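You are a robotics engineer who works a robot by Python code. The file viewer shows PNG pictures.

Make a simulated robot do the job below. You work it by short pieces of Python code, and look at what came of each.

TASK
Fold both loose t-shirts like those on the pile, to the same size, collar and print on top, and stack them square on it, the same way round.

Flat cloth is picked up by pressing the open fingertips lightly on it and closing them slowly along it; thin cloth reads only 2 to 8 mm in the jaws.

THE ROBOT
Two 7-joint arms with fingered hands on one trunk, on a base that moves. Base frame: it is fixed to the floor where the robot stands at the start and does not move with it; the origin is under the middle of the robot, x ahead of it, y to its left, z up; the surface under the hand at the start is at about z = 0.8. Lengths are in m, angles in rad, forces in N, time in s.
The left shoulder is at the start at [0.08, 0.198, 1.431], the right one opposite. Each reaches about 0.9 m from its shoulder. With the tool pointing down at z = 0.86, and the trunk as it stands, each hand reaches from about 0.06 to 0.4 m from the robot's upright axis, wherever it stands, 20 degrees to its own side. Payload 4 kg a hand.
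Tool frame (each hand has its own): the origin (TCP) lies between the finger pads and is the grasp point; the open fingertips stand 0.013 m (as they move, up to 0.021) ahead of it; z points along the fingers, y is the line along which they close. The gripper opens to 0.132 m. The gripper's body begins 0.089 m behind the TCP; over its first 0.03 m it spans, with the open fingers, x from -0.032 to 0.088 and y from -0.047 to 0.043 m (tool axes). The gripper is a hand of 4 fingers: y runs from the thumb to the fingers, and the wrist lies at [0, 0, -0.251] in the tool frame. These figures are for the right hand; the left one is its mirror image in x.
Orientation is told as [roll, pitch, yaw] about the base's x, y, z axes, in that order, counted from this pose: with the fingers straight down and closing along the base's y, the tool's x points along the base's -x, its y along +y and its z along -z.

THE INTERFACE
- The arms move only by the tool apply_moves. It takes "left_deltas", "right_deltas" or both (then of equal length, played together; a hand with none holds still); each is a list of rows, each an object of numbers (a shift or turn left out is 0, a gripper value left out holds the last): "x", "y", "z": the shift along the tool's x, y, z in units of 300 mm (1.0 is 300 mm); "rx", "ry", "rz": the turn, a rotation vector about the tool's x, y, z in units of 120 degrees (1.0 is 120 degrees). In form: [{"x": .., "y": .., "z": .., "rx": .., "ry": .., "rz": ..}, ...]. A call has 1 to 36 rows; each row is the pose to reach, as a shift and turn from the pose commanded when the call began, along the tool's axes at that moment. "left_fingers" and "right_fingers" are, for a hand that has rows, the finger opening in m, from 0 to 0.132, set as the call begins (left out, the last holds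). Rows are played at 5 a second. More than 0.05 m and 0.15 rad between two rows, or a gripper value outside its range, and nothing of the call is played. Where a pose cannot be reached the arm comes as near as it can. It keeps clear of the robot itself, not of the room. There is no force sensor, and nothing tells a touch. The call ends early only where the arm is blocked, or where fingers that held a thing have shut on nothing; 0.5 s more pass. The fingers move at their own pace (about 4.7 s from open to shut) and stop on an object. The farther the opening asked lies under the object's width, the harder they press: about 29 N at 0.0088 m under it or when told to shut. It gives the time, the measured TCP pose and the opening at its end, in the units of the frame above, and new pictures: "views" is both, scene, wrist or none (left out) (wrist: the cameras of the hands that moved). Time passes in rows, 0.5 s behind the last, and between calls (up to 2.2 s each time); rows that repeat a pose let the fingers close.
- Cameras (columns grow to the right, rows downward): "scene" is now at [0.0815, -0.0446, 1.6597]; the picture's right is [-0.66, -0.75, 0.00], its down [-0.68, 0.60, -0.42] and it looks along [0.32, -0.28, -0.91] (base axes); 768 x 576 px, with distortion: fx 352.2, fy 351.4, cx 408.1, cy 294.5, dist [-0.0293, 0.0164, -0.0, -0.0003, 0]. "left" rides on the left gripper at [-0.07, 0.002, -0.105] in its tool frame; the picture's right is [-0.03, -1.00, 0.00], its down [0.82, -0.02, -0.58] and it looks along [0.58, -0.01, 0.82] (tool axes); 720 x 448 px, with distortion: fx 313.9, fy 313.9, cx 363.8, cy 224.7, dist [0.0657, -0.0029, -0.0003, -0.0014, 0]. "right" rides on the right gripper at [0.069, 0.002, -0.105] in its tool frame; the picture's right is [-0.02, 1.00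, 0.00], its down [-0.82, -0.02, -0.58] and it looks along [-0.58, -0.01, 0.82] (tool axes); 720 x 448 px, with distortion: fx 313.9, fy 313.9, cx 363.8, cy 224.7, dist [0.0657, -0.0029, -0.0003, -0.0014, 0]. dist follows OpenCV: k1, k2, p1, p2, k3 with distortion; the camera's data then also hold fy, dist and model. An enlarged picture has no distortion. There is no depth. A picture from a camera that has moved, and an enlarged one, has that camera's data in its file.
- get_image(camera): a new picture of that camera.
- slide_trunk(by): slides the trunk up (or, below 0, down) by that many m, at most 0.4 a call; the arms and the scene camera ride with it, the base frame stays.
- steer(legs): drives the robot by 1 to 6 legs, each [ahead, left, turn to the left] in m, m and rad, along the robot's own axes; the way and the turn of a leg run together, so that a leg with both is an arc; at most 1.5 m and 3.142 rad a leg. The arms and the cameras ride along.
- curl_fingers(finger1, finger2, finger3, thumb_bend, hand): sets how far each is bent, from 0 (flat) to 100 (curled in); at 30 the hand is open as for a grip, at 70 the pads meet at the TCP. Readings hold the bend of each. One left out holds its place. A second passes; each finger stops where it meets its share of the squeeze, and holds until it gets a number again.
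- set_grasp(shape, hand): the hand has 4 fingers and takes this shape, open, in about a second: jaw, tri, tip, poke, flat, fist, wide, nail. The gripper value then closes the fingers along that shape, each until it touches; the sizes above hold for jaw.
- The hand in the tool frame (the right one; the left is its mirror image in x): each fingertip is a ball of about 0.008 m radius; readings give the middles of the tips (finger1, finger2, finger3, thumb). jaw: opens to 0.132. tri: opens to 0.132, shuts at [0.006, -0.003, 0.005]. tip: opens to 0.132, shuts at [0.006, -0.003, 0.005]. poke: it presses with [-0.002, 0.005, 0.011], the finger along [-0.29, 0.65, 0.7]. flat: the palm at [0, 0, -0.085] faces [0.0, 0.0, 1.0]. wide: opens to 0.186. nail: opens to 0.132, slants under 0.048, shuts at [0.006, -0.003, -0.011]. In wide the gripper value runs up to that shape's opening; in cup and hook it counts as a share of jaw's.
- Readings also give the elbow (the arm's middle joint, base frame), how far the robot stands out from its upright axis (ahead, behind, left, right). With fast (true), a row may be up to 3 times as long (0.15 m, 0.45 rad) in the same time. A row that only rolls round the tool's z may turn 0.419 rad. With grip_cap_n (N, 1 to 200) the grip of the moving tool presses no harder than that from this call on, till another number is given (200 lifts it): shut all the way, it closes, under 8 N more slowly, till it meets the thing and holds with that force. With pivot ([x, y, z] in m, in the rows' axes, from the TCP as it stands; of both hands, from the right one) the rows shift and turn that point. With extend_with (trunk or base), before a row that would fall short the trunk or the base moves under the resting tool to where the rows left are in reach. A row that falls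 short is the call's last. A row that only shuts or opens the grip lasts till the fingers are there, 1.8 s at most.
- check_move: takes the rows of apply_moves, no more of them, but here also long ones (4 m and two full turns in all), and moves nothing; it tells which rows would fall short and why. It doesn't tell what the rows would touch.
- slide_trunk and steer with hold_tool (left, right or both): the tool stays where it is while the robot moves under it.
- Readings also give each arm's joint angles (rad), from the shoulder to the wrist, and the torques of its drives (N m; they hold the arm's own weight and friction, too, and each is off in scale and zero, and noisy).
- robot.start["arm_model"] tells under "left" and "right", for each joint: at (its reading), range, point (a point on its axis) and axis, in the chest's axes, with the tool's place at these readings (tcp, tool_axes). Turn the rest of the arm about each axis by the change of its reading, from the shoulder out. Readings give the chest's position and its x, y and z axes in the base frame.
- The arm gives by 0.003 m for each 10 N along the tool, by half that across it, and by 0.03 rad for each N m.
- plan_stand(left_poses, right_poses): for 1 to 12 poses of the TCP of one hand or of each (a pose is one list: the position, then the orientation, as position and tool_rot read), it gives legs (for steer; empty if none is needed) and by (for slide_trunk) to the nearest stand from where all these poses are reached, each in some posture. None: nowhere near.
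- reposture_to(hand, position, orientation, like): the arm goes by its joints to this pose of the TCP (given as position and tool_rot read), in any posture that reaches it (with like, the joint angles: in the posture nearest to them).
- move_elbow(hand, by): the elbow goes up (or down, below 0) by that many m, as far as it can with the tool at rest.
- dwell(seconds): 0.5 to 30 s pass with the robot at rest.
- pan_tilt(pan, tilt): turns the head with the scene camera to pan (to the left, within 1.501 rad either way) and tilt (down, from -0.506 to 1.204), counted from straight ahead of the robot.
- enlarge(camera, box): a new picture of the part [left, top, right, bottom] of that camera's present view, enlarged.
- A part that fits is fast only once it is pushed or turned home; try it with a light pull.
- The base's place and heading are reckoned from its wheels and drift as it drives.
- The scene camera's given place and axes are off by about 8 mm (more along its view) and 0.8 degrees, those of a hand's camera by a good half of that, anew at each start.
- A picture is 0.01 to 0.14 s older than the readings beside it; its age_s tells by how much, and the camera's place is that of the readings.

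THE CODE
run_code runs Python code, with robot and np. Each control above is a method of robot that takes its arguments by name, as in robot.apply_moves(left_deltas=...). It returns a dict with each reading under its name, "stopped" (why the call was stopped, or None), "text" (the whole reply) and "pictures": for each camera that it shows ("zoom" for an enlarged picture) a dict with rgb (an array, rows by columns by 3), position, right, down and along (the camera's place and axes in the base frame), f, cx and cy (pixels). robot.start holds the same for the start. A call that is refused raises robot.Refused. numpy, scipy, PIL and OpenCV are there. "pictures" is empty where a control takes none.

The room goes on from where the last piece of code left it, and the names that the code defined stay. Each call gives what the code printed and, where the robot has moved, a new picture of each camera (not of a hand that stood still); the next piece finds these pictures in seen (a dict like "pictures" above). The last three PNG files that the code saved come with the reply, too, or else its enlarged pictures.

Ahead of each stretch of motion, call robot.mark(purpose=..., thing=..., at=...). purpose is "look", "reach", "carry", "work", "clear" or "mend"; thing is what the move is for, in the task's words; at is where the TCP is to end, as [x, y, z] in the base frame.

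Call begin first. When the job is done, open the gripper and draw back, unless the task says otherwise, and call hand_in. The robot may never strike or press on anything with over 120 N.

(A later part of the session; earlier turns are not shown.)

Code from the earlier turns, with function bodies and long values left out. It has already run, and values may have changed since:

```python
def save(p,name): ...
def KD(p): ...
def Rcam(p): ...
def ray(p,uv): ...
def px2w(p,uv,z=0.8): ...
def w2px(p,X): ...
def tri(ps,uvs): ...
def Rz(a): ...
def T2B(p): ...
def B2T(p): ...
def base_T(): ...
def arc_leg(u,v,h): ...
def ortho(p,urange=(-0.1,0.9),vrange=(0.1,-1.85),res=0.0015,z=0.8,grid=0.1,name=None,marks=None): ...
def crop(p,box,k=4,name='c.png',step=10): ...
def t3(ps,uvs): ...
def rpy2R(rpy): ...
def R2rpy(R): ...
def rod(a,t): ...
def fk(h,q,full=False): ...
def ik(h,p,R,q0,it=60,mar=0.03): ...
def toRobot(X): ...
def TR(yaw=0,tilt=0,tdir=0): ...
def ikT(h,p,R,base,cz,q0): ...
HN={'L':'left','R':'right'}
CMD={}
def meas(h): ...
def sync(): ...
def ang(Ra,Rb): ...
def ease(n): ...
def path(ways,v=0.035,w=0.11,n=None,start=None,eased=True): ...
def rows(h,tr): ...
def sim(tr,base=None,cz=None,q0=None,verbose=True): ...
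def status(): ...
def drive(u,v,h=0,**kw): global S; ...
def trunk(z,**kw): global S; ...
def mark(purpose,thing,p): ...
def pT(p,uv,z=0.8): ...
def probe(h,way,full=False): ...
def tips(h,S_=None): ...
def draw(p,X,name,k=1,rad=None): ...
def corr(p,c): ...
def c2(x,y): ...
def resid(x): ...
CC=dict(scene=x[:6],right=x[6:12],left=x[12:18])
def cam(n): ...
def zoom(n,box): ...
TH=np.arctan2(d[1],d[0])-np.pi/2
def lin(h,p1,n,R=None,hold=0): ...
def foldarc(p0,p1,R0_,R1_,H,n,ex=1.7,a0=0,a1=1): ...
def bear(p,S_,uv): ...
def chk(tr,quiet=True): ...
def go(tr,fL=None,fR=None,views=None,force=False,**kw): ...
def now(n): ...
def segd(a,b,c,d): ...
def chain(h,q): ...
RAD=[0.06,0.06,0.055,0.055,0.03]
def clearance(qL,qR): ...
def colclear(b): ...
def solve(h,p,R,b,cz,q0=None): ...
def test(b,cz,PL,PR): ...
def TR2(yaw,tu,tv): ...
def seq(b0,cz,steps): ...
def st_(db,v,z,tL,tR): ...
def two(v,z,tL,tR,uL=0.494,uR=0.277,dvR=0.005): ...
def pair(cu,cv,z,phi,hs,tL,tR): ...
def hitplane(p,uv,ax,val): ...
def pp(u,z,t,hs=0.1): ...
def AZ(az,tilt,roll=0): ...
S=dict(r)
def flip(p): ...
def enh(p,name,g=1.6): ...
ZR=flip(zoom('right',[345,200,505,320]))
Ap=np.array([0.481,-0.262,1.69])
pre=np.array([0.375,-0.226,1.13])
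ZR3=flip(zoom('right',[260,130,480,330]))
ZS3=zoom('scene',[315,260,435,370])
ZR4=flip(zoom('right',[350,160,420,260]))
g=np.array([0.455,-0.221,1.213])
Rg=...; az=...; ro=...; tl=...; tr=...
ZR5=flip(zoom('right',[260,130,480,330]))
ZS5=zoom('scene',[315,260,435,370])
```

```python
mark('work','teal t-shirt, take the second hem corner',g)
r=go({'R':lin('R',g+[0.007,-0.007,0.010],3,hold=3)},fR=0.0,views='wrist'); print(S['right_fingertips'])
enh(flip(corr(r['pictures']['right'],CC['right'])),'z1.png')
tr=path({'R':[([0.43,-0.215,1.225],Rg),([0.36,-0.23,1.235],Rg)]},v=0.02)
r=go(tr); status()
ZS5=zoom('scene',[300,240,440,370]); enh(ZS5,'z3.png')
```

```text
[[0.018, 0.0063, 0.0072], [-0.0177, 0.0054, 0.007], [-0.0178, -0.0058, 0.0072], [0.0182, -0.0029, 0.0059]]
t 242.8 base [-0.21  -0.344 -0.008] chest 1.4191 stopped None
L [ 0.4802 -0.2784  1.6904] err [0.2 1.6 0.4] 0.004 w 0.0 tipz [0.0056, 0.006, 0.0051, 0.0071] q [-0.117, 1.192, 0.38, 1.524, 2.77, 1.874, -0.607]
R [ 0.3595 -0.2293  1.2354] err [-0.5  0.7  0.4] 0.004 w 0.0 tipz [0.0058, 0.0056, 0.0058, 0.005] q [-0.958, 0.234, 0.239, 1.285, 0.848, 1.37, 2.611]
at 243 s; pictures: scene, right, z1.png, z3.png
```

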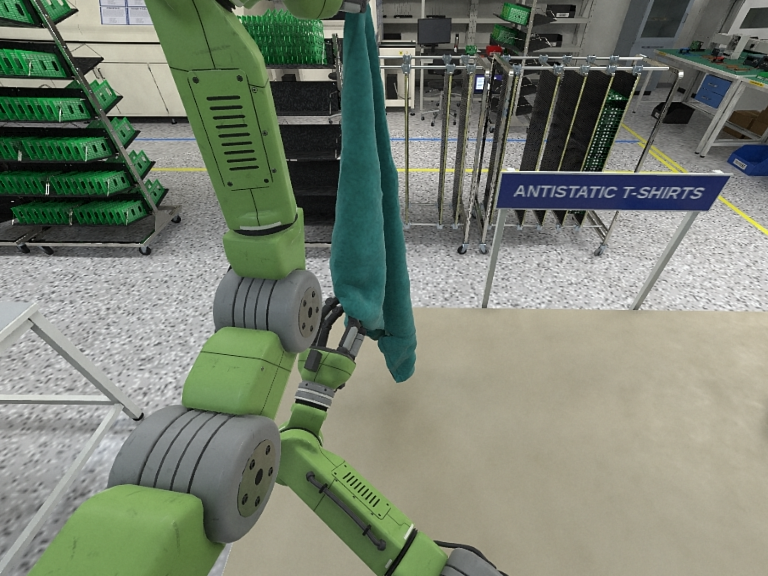

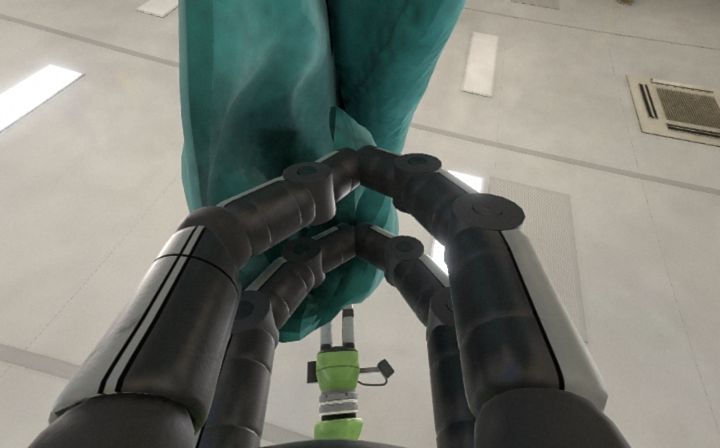

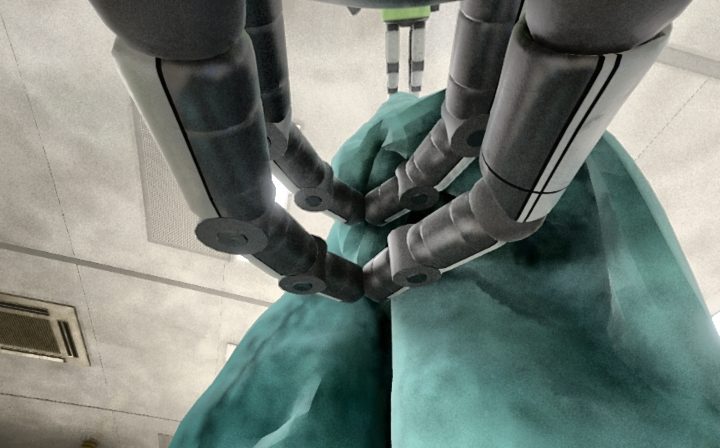

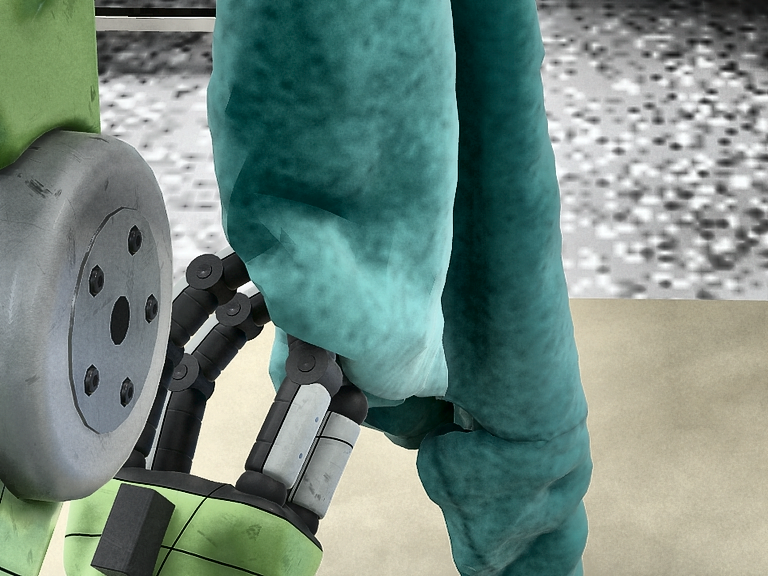

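```python
def HZ(az,tilt): return AZ(az,tilt,-np.pi/2)
print(ang(HZ(-0.35,1.55),CMD['L'][1]),ang(HZ(0,0.6),TR2(np.pi/2,0.6,0)))
def simc(tr,base=None,cz=None,q0=None):
    base=base_T() if base is None else base; cz=S['chest position'][2] if cz is None else cz
    q={h:np.array(q0[h] if q0 else S[HN[h]+'_joint angles']) for h in 'LR'};E={h:0 for h in 'LR'};DQ={h:0 for h in 'LR'};c=9;dm=0
    for i in range(len(tr['L'])):
        for h in 'LR':
            q2,e=ikT(HN[h],*tr[h][i],base,cz,q[h]);E[h]=max(E[h],e);DQ[h]=max(DQ[h],np.abs(q2-q[h]).max());q[h]=q2
        c=min(c,clearance(q['L'],q['R']));dm=max(dm,np.linalg.norm(tr['L'][i][0]-tr['R'][i][0]))
    print('n',len(tr['L']),'err L %.3f R %.3f dq %.2f %.2f clear %.3f maxsep %.3f'%(E['L'],E['R'],DQ['L'],DQ['R'],c,dm),q['L'].round(2),q['R'].round(2));return q
WR=[([0.34,-0.36,1.275],AZ(-0.45,1.7,-0.35)),([0.36,-0.50,1.38],AZ(-0.4,1.45,-0.8)),([0.39,-0.565,1.50],AZ(-0.15,1.3,-1.25)),([0.41,-0.58,1.57],HZ(0,1.25))]
WL=[([0.47,-0.255,1.68],HZ(-0.33,1.52)),([0.45,-0.19,1.66],HZ(-0.25,1.45)),([0.425,-0.14,1.62],HZ(-0.1,1.35)),([0.41,-0.125,1.57],HZ(0,1.25))]
tr=path({'L':WL,'R':WR},v=0.025,w=0.09); simc(tr); print(chk(tr))
```

```text
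4.50150273249352e-16 0.0
n 24 err L 0.000 R 0.000 dq 0.06 0.21 clear 0.040 maxsep 0.469 [ 0.08  0.82  0.76  1.64  2.15  2.59 -1.05] [ 0.12  0.44  1.45  1.08  2.53  2.13 -0.76]
True
at 246 s; pictures: scene
```

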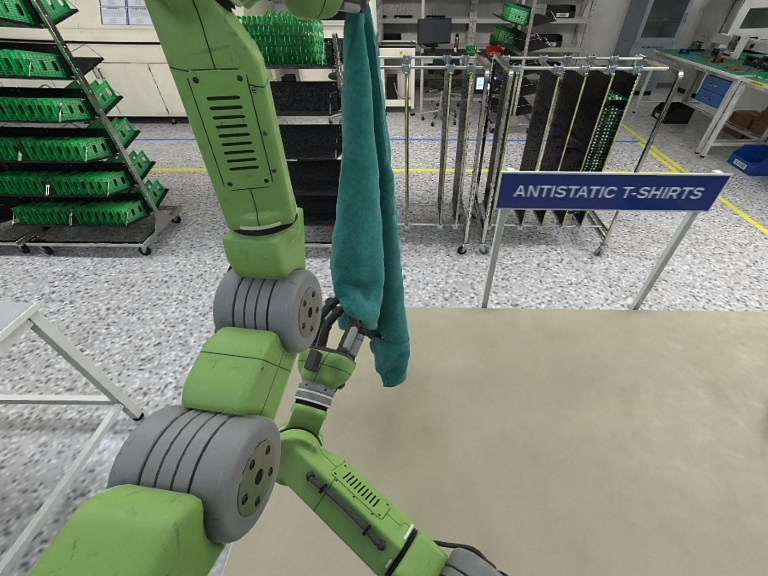

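```python
WR[2]=([0.39,-0.555,1.50],WR[2][1]);WR[3]=([0.41,-0.57,1.57],WR[3][1]);WL[3]=([0.41,-0.13,1.57],WL[3][1])
tr=path({'L':WL,'R':WR},v=0.022,w=0.08)
mark('work','teal t-shirt, spread by the hem corners',[0.41,-0.57,1.57])
r=go(tr); status()
```

```text
t 253.1 base [-0.21  -0.344 -0.008] chest 1.4191 stopped None
L [ 0.4102 -0.1292  1.5701] err [0.2 0.8 0.1] 0.006 w 0.0 tipz [0.0056, 0.006, 0.0051, 0.0071] q [0.072, 0.801, 0.805, 1.616, 2.154, 2.595, -1.052]
R [ 0.4108 -0.569   1.5698] err [ 0.8  1.  -0.2] 0.003 w 0.0 tipz [0.0065, 0.0052, 0.0055, 0.0044] q [0.08, 0.438, 1.457, 1.087, 2.477, 2.152, -0.763]
at 253 s; pictures: scene, right, left
```

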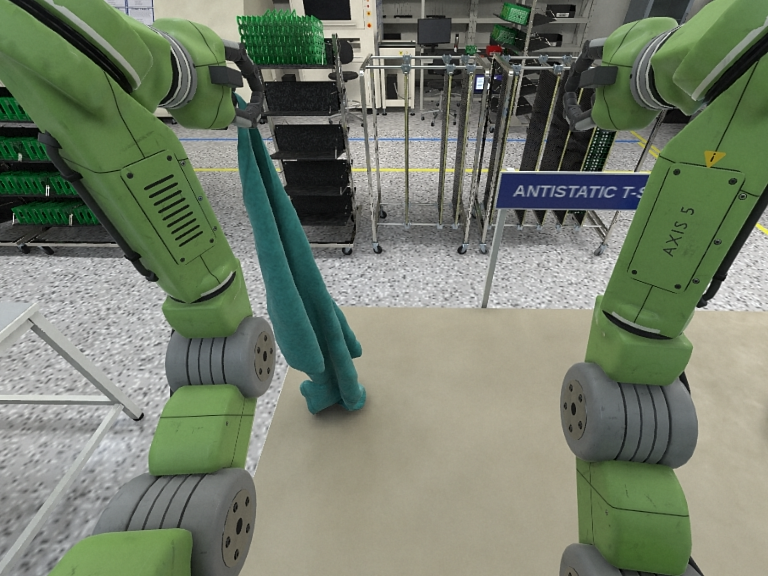

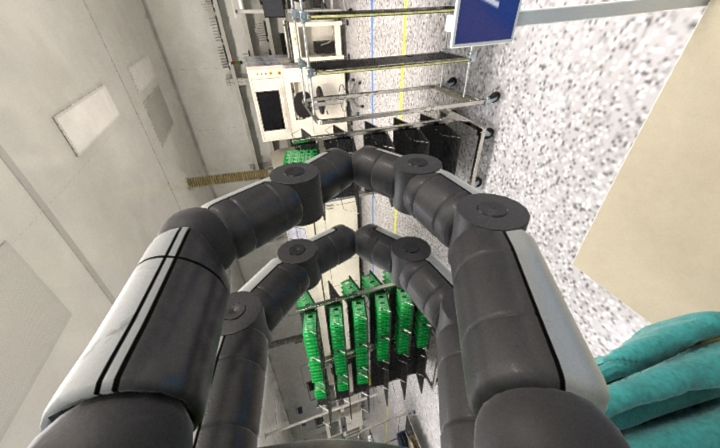

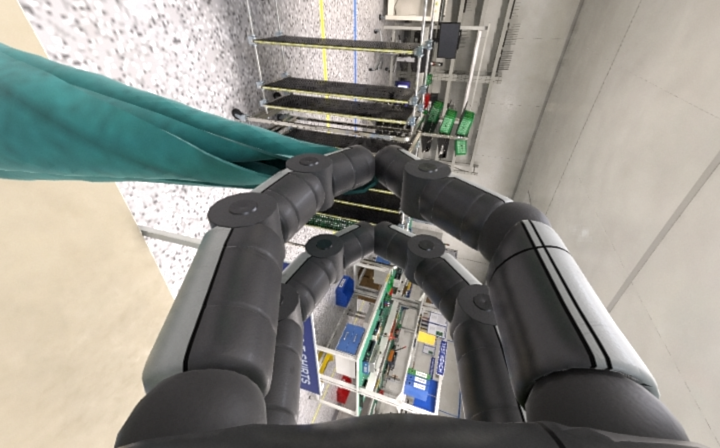

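```python
ZS=zoom('scene',[255,300,405,425]); enh(ZS,'z1.png')
print(S['left_fingertips'],S['right_fingertips'])
```

```text
[[-0.0182, 0.0083, 0.0056], [0.0189, 0.004, 0.006], [0.0181, -0.0049, 0.0051], [-0.018, -0.0057, 0.0071]] [[0.0184, 0.0054, 0.0065], [-0.0177, 0.0062, 0.0052], [-0.0176, -0.0066, 0.0055], [0.0183, -0.0053, 0.0044]]
at 256 s; pictures: z1.png
```

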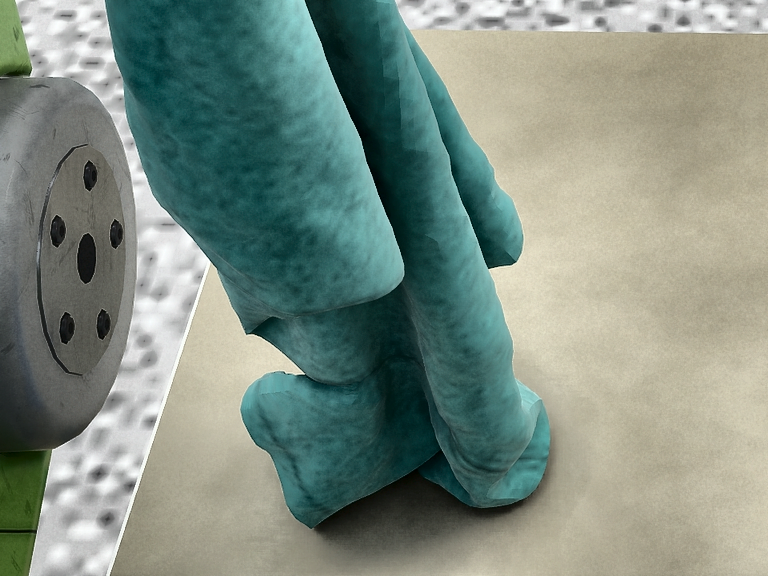

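```python
WR=[([0.36,-0.52,1.38],AZ(-0.3,1.35,-0.9)),([0.30,-0.36,1.22],AZ(-0.4,1.5,-0.35)),([0.295,-0.215,1.19],AZ(-0.4,1.6,0))]
WL=[([0.435,-0.16,1.65],HZ(-0.08,1.42)),([0.465,-0.23,1.69],HZ(-0.2,1.53)),([0.475,-0.26,1.69],HZ(-0.25,1.55))]
tr=path({'L':WL,'R':WR},v=0.03,w=0.1); simc(tr)
mark('mend','teal t-shirt, second hem corner',[0.295,-0.215,1.19])
r=go(tr,fR=0.06); status()
```

```text
n 21 err L 0.000 R 0.000 dq 0.05 0.24 clear 0.038 maxsep 0.533 [-0.14  1.16  0.42  1.53  2.64  1.9  -0.62] [-1.14  0.26  0.3   1.28  0.97  1.85  2.28]
t 261.5 base [-0.21  -0.344 -0.008] chest 1.4191 stopped None
L [ 0.4757 -0.2585  1.6904] err [0.7 1.5 0.4] 0.002 w 0.0 tipz [0.0056, 0.006, 0.0051, 0.0071] q [-0.136, 1.154, 0.45, 1.518, 2.634, 1.908, -0.618]
R [ 0.2952 -0.2137  1.19  ] err [ 0.2  1.3 -0. ] 0.003 w 0.0608 tipz [0.0058, 0.005, 0.0051, 0.0049] q [-1.148, 0.267, 0.29, 1.299, 0.962, 1.855, 2.272]
at 262 s; pictures: scene, right, left
```

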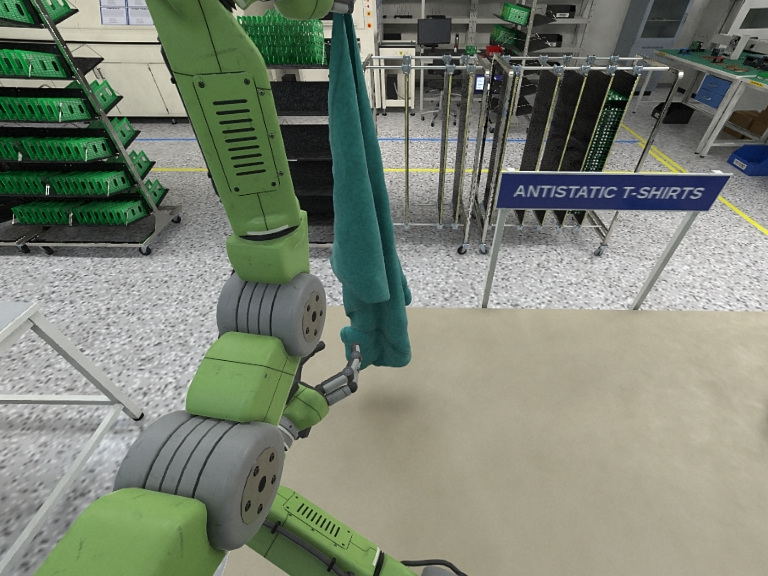

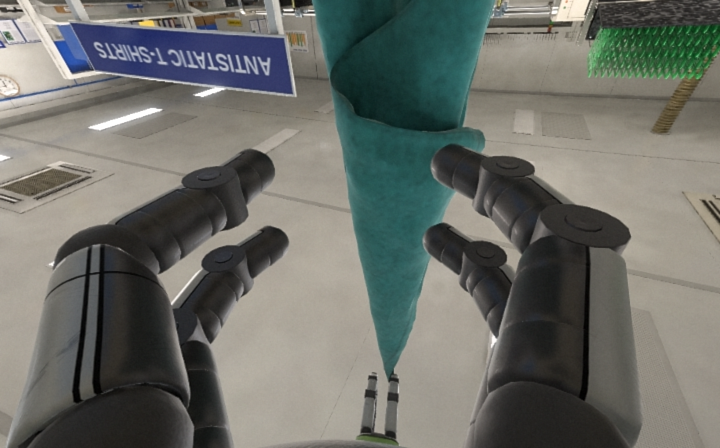

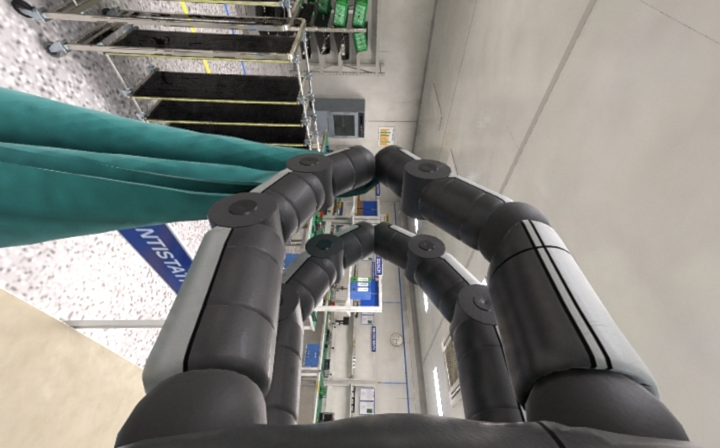

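```python
ZR=flip(zoom('right',[310,40,520,190])); enh(ZR,'z1.png')
ZR2=flip(zoom('right',[430,100,510,160])); enh(ZR2,'z2.png')
ZS=zoom('scene',[305,220,425,320]); enh(ZS,'z3.png')
```

```text
at 262 s; pictures: z1.png, z2.png, z3.png
```

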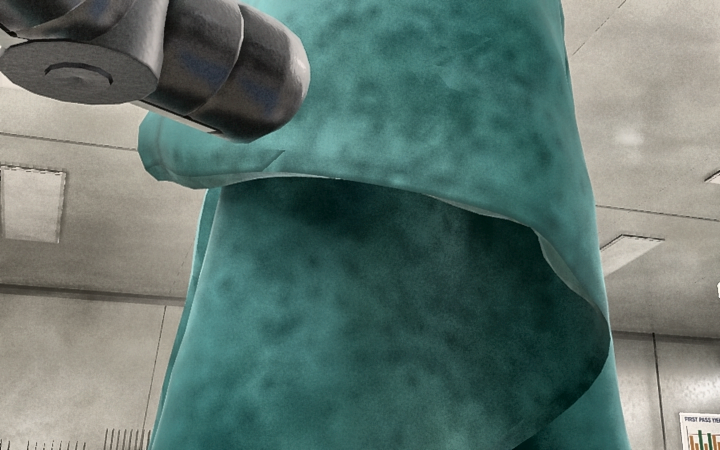

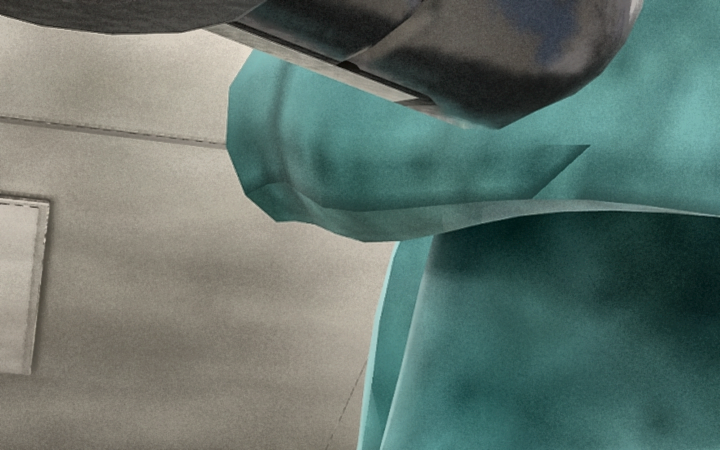

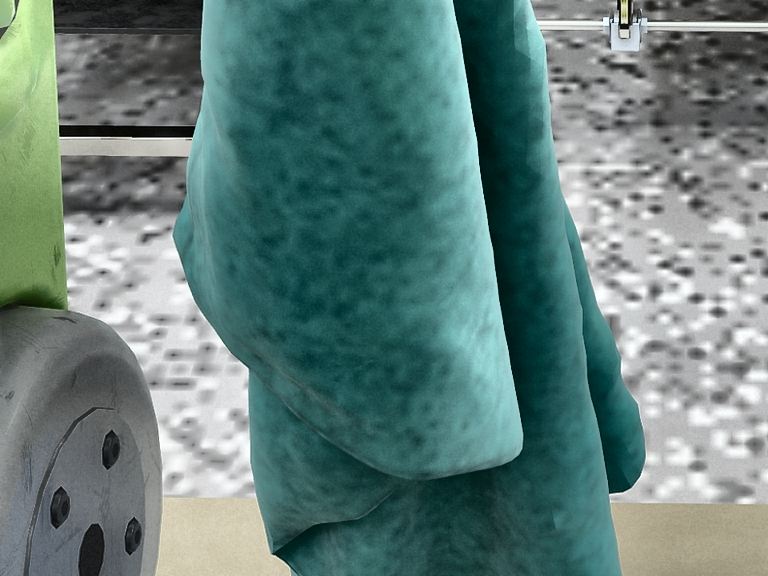

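```python
Ap=np.array([0.479,-0.242,1.69])
def epi(pa,uva,pb,curve):
    """best match of pixel uva along a polyline in picture pb"""
    c=np.array(curve,float); t=np.linspace(0,len(c)-1,200); pts=np.c_[np.interp(t,range(len(c)),c[:,0]),np.interp(t,range(len(c)),c[:,1])]
    best=min(((np.abs(t3([pa,pb],[uva,q])[1]).sum(),tuple(q)) for q in pts)); X,e=t3([pa,pb],[uva,best[1]]); return X,np.round(best[1]),round(best[0],1)
edge=[[140,150],[158,180],[200,188],[260,178],[330,178],[420,195],[530,228],[560,275],[608,330]]
for uv in ([174,235],[190,285],[220,335],[250,368],[300,418],[350,455],[410,478],[480,470],[522,452]):
    X,q,e=epi(ZS,uv,ZR,edge); print(uv,X,q,e,round(np.linalg.norm(X-Ap),3))
print(t3([ZS,ZR2],[[174,235],[228,150]]),t3([ZS,ZR2],[[174,235],[277,221]]),t3([ZS,ZR2],[[188,170],[232,85]]))
```

```text
[174, 235] [ 0.4964 -0.1733  1.2303] [140. 150.] 1.3 0.465
[190, 285] [ 0.4832 -0.1793  1.2177] [157. 178.] 0.7 0.476
[220, 335] [ 0.464  -0.1924  1.2102] [210. 186.] 0.3 0.483
[250, 368] [ 0.4482 -0.2054  1.2085] [269. 178.] 0.3 0.484
[300, 418] [ 0.4288 -0.2249  1.2026] [361. 184.] 0.8 0.49
[350, 455] [ 0.4172 -0.2431  1.1962] [445. 202.] 1.1 0.498
[410, 478] [ 0.4126 -0.2641  1.1896] [533. 233.] 0.4 0.505
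[480, 470] [ 0.4292 -0.2867  1.1776] [591. 310.] 0.6 0.517
[522, 452] [ 0.4418 -0.2997  1.1758] [608. 330.] 13.7 0.519
(array([ 0.4969, -0.173 ,  1.2299]), [[0.2, -0.1], [-0.1, 0.0]]) (array([ 0.5017, -0.176 ,  1.2251]), [[12.9, 2.4], [-35.1, -15.8]]) (array([ 0.5164, -0.1745,  1.2454]), [[-6.7, -1.2], [17.9, 7.8]])
at 262 s; pictures: none, as the robot has not moved
```

```python
for yaw,tl in ((0.92,1.55),(0.85,1.6),(0.75,1.55)):
    WL=[([0.435,-0.31,1.69],HZ((yaw-0.25)/2,1.55)),([0.395,-0.35,1.69],HZ(yaw,tl))]
    WR=[([0.275,-0.21,1.21],AZ(-0.65,1.6)),([0.265,-0.215,1.225],AZ(-0.9,1.57))]
    tr=path({'L':WL,'R':WR},v=0.02,w=0.06); simc(tr); ok=chk(tr); print(ok)
    if ok: break
```

```text
n 20 err L 0.000 R 0.000 dq 0.12 0.05 clear 0.057 maxsep 0.532 [-0.82  1.6   0.1   0.76  0.73  2.1  -0.04] [-1.14  0.74  0.18  0.78  0.31  2.76  1.8 ]
True
at 262 s; pictures: scene
```

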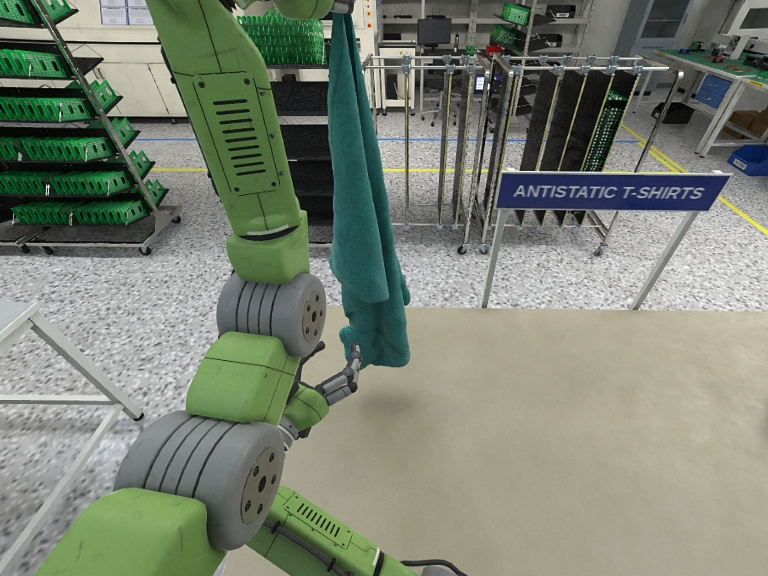

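```python
mark('mend','teal t-shirt, second hem corner',[0.265,-0.215,1.225])
r=go(tr,fR=0.05); status()
Rn=flip(now('right')); enh(Rn,'z1.png')
```

```text
t 267.3 base [-0.21  -0.344 -0.008] chest 1.4191 stopped None
L [ 0.3963 -0.3492  1.6906] err [1.3 0.8 0.6] 0.005 w 0.0 tipz [0.0056, 0.006, 0.0051, 0.0071] q [-0.819, 1.585, 0.126, 0.763, 0.735, 2.094, -0.052]
R [ 0.2653 -0.2143  1.2251] err [0.3 0.7 0.1] 0.006 w 0.0494 tipz [0.0044, 0.0063, 0.0042, 0.0049] q [-1.15, 0.744, 0.18, 0.777, 0.29, 2.773, 1.782]
at 268 s; pictures: scene, right, left, z1.png
```

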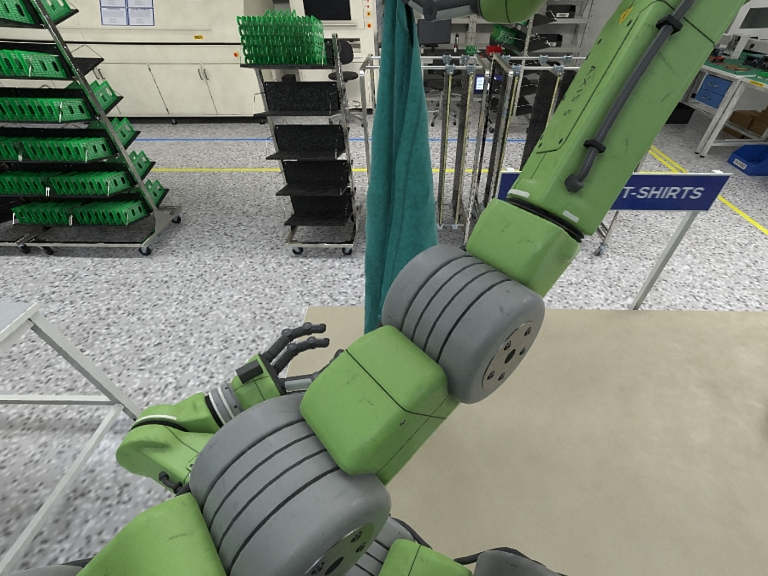

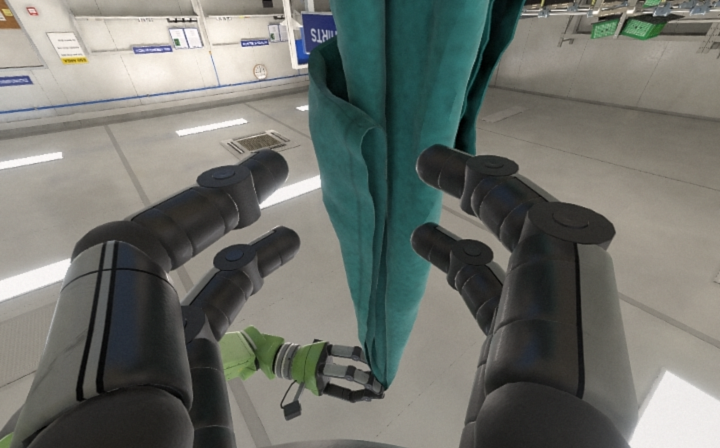

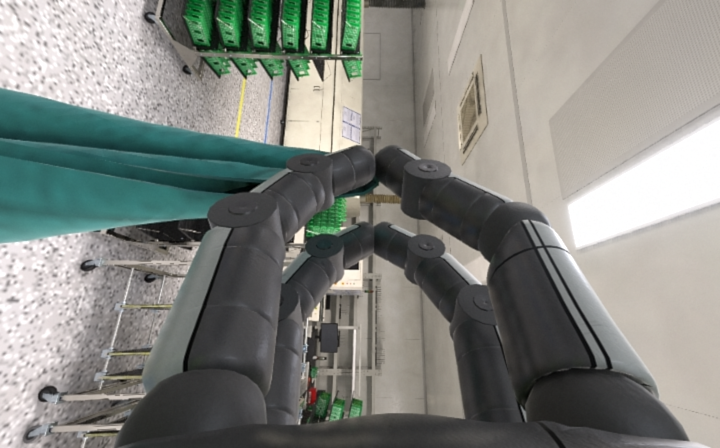

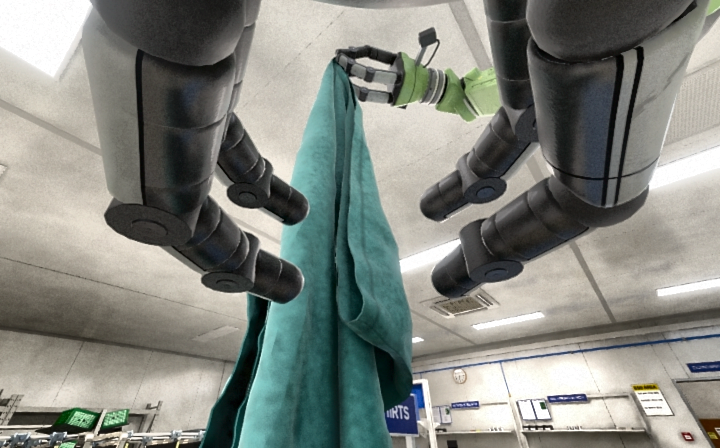

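```python
ZR=flip(zoom('right',[295,70,455,230])); enh(ZR,'z1.png')
Ap=B2T(tips('L'))[[0,3]].mean(0); print(Ap)
def onsph(p,uv,R_):
    o=B2T(p['position']);d=(ray(p,[uv])@Rz(TH))[0];d/=np.linalg.norm(d)
    return o+d*min(np.roots([1,2*d@(o-Ap),(o-Ap)@(o-Ap)-R_**2]).real)
for uv in ([340,317],[348,322],[338,300]): print(uv,[onsph(Rn,uv,R_).round(3).tolist() for R_ in (0.46,0.47,0.48)])
A0=np.array([0.481,-0.242,1.69])
for X in ([0.4969,-0.173,1.23],[0.483,-0.179,1.218],[0.464,-0.192,1.21],[0.448,-0.205,1.208],[0.4126,-0.264,1.19]):
    Y=Ap+Rz(1.17)@(np.array(X)-A0); print(Y,w2px(Rn,T2B(Y)))
```

```text
[ 0.3858 -0.3332  1.6892]
[340, 317] [[0.352, -0.3, 1.232], [0.338, -0.283, 1.224], [0.325, -0.268, 1.218]]
[348, 322] [[0.354, -0.311, 1.231], [0.339, -0.292, 1.223], [0.325, -0.276, 1.216]]
[338, 300] [[0.337, -0.28, 1.235], [0.325, -0.267, 1.228], [0.314, -0.254, 1.221]]
[ 0.3284 -0.2916  1.2292] [[358.9568 309.6739]]
[ 0.3285 -0.3068  1.2172] [[372.8513 332.8117]]
[ 0.3331 -0.3293  1.2092] [[386.6669 352.4361]]
[ 0.3388 -0.3492  1.2072] [[395.1232 361.2436]]
[ 0.3793 -0.4048  1.1892] [[392.6765 400.2775]]
at 269 s; pictures: z1.png
```

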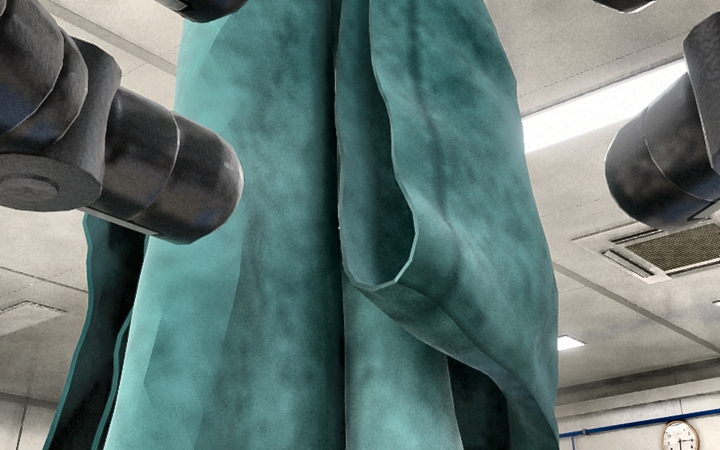

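```python
Rg=AZ(-1.0,1.57)
tr=path({'R':[([0.32,-0.255,1.243],Rg)]},v=0.018)
mark('mend','teal t-shirt, second hem corner',[0.33,-0.307,1.245])
r=go(tr,fR=0.04); status()
ZRb=flip(zoom('right',[260,60,480,280])); enh(ZRb,'z1.png')
```

```text
t 270.2 base [-0.21  -0.344 -0.008] chest 1.4191 stopped None
L [ 0.3958 -0.3501  1.69  ] err [ 0.8 -0.1  0. ] 0.005 w 0.0 tipz [0.0056, 0.006, 0.0051, 0.0071] q [-0.822, 1.581, 0.127, 0.766, 0.731, 2.094, -0.054]
R [ 0.3206 -0.2546  1.2429] err [ 0.6  0.4 -0.1] 0.004 w 0.039 tipz [0.0046, 0.0046, 0.0052, 0.0049] q [-1.016, 0.826, 0.15, 0.724, 0.382, 2.677, 1.868]
at 270 s; pictures: scene, right, z1.png
```

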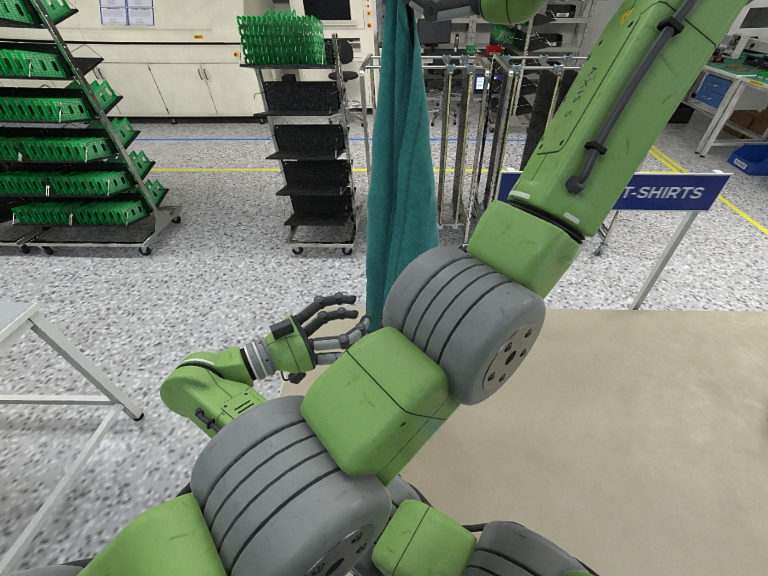

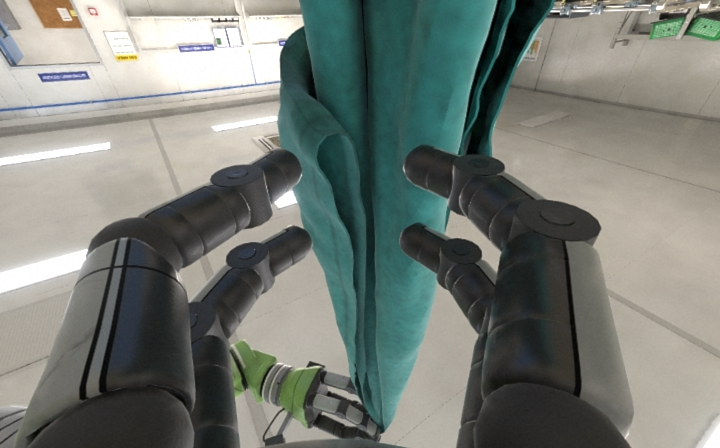

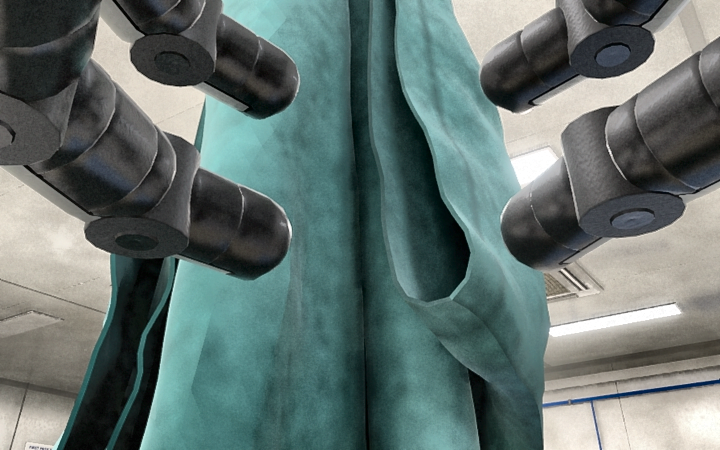

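```python
for nm,a,b in (('B',[374,291],[429,302]),('r1',[394,282],[451,296]),('r2',[414,258],[468,274]),('r3',[416,225],[467,238]),('l1',[343,262],[397,278]),('seam',[447,355],[464,367])):
    X,e=t3([ZR,ZRb],[a,b]); print(nm,X,e,round(np.linalg.norm(X-Ap),3))
print(B2T(tips('R')))
```

```text
B [ 0.3279 -0.2807  1.2189] [[0.3, 3.0], [-0.3, -3.1]] 0.477
r1 [ 0.3235 -0.2825  1.2201] [[0.4, 4.3], [-0.4, -4.5]] 0.476
r2 [ 0.3213 -0.2874  1.2262] [[0.7, 5.0], [-0.7, -5.2]] 0.47
r3 [ 0.3212 -0.2886  1.2349] [[0.8, 3.6], [-0.8, -3.6]] 0.461
l1 [ 0.3326 -0.2755  1.2244] [[0.7, 6.6], [-0.6, -6.9]] 0.471
seam [ 0.3453 -0.3329  1.2183] [[-0.0, 1.5], [0.0, -1.4]] 0.473
[[ 0.3464 -0.2434  1.2247]
 [ 0.3466 -0.2434  1.2601]
 [ 0.2996 -0.2744  1.2607]
 [ 0.3001 -0.2736  1.2244]]
at 270 s; pictures: none, as the robot has not moved
```

```python
g=np.array([0.331,-0.301,1.248])
r=go(path({'R':[(g,Rg)]},n=5),views='wrist'); enh(flip(r['pictures']['right']),'z1.png')
r=go({'R':lin('R',g+[0.002,0,0],7)},fR=0.0); status()
f=np.array(S['right_fingertips']); print(f, f[0,1]-f[3,1], f[1,1]-f[2,1])
enh(flip(zoom('right',[260,80,480,280])),'z2.png')
```

```text
t 275.3 base [-0.21  -0.344 -0.008] chest 1.4191 stopped None
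L [ 0.3957 -0.3501  1.69  ] err [ 0.7 -0.1  0. ] 0.005 w 0.0 tipz [0.0056, 0.006, 0.0051, 0.0071] q [-0.822, 1.581, 0.127, 0.766, 0.731, 2.096, -0.054]
R [ 0.333  -0.3003  1.2483] err [0.  0.7 0.3] 0.005 w 0.0 tipz [0.0059, 0.0061, 0.006, 0.0045] q [-0.953, 0.648, 0.246, 0.934, 0.485, 2.506, 1.876]
[[ 0.0181  0.0066  0.0059]
 [-0.0173  0.0061  0.0061]
 [-0.0177 -0.0081  0.006 ]
 [ 0.0171 -0.0044  0.0045]] 0.011 0.0142
at 276 s; pictures: scene, right, z1.png, z2.png
```

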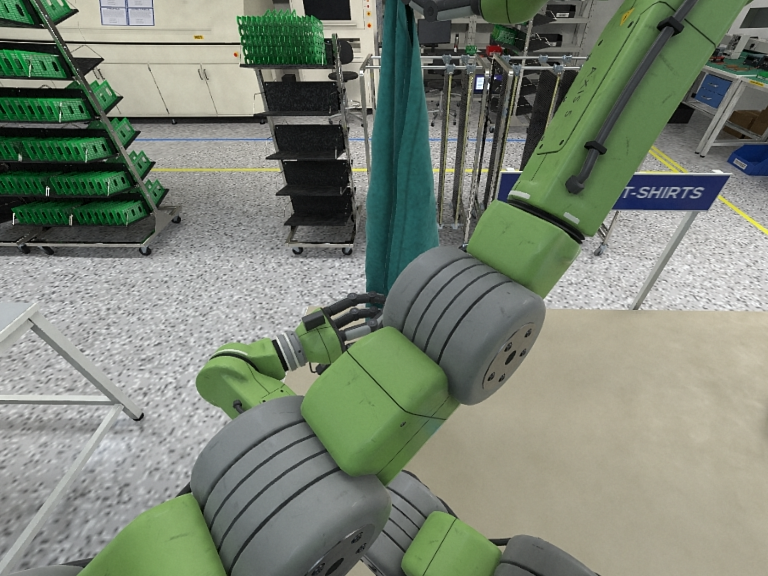

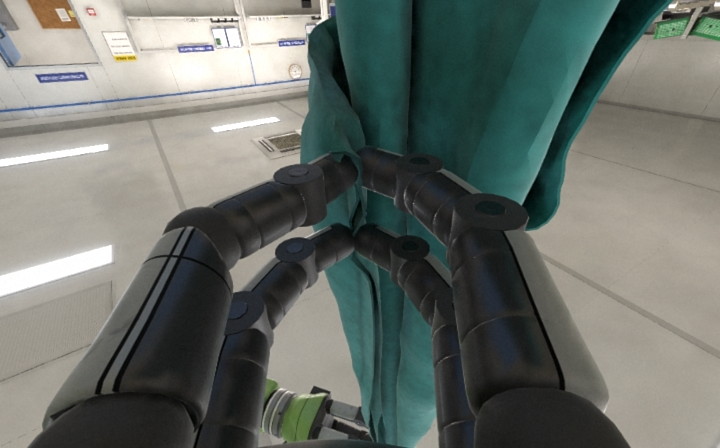

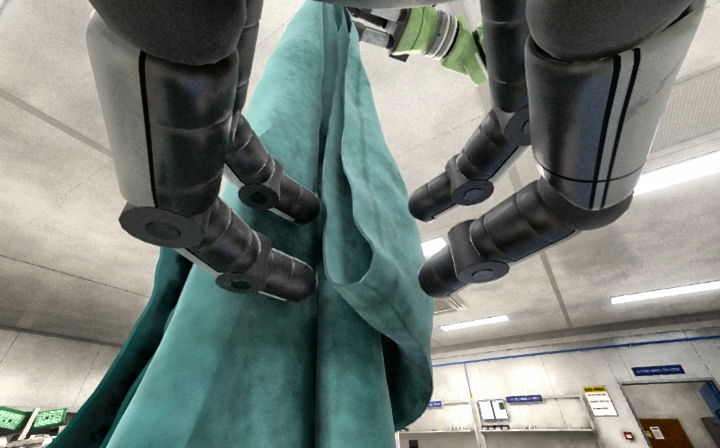

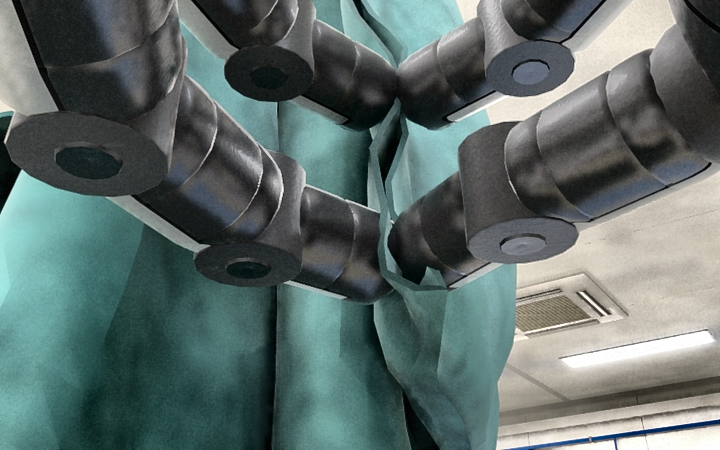

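```python
WR=[([0.315,-0.325,1.255],AZ(-0.85,1.57)),([0.325,-0.42,1.29],AZ(-0.6,1.55,-0.3)),([0.36,-0.525,1.42],AZ(-0.3,1.42,-0.95)),([0.41,-0.57,1.57],HZ(0,1.25))]
WL=[([0.43,-0.29,1.68],HZ(0.7,1.55)),([0.45,-0.22,1.665],HZ(0.45,1.52)),([0.435,-0.165,1.63],HZ(0.3,1.45)),([0.41,-0.14,1.57],HZ(0.25,1.3))]
tr=path({'L':WL,'R':WR},v=0.02,w=0.075); simc(tr); print(chk(tr))
```

```text
n 29 err L 0.000 R 0.000 dq 0.10 0.18 clear -0.043 maxsep 0.448 [-0.17  0.78  0.75  1.64  1.8   2.4  -0.93] [ 0.09  0.45  1.43  1.1   2.49  2.15 -0.76]
True
at 277 s; pictures: scene
```

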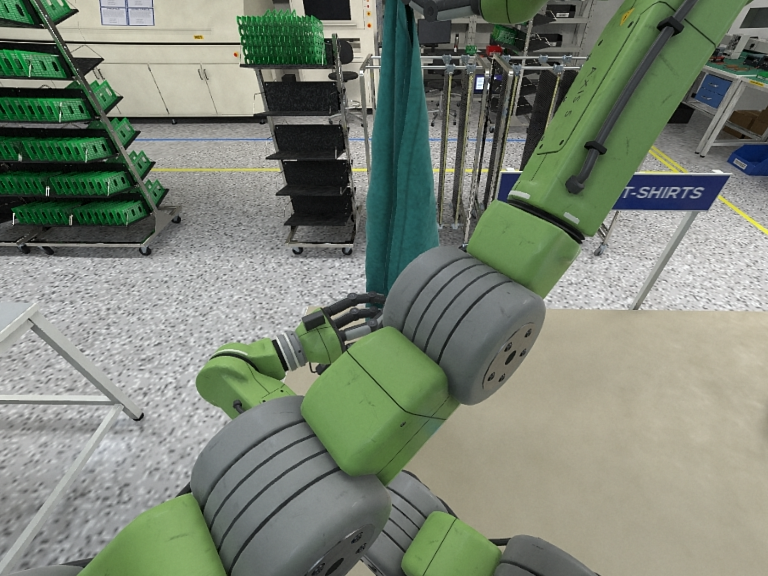

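```python
status()
```

```text
t 275.3 base [-0.21  -0.344 -0.008] chest 1.4191 stopped None
L [ 0.3957 -0.3501  1.69  ] err [ 0.7 -0.1  0. ] 0.005 w 0.0 tipz [0.0056, 0.006, 0.0051, 0.0071] q [-0.822, 1.581, 0.127, 0.766, 0.731, 2.096, -0.054]
R [ 0.333  -0.3003  1.2483] err [0.  0.7 0.3] 0.005 w 0.0 tipz [0.0059, 0.0061, 0.006, 0.0045] q [-0.953, 0.648, 0.246, 0.934, 0.485, 2.506, 1.876]
at 277 s; pictures: none, as the robot has not moved
```

```python
print(RAD)
from PIL import Image
for c in ['scene','left','right']:
    p=now(c); Image.fromarray(p['rgb']).save(f'/tmp/cur_{c}.png')
```

```text
[0.06, 0.06, 0.055, 0.055, 0.03]
at 277 s; pictures: cur_scene.png, cur_left.png, cur_right.png
```

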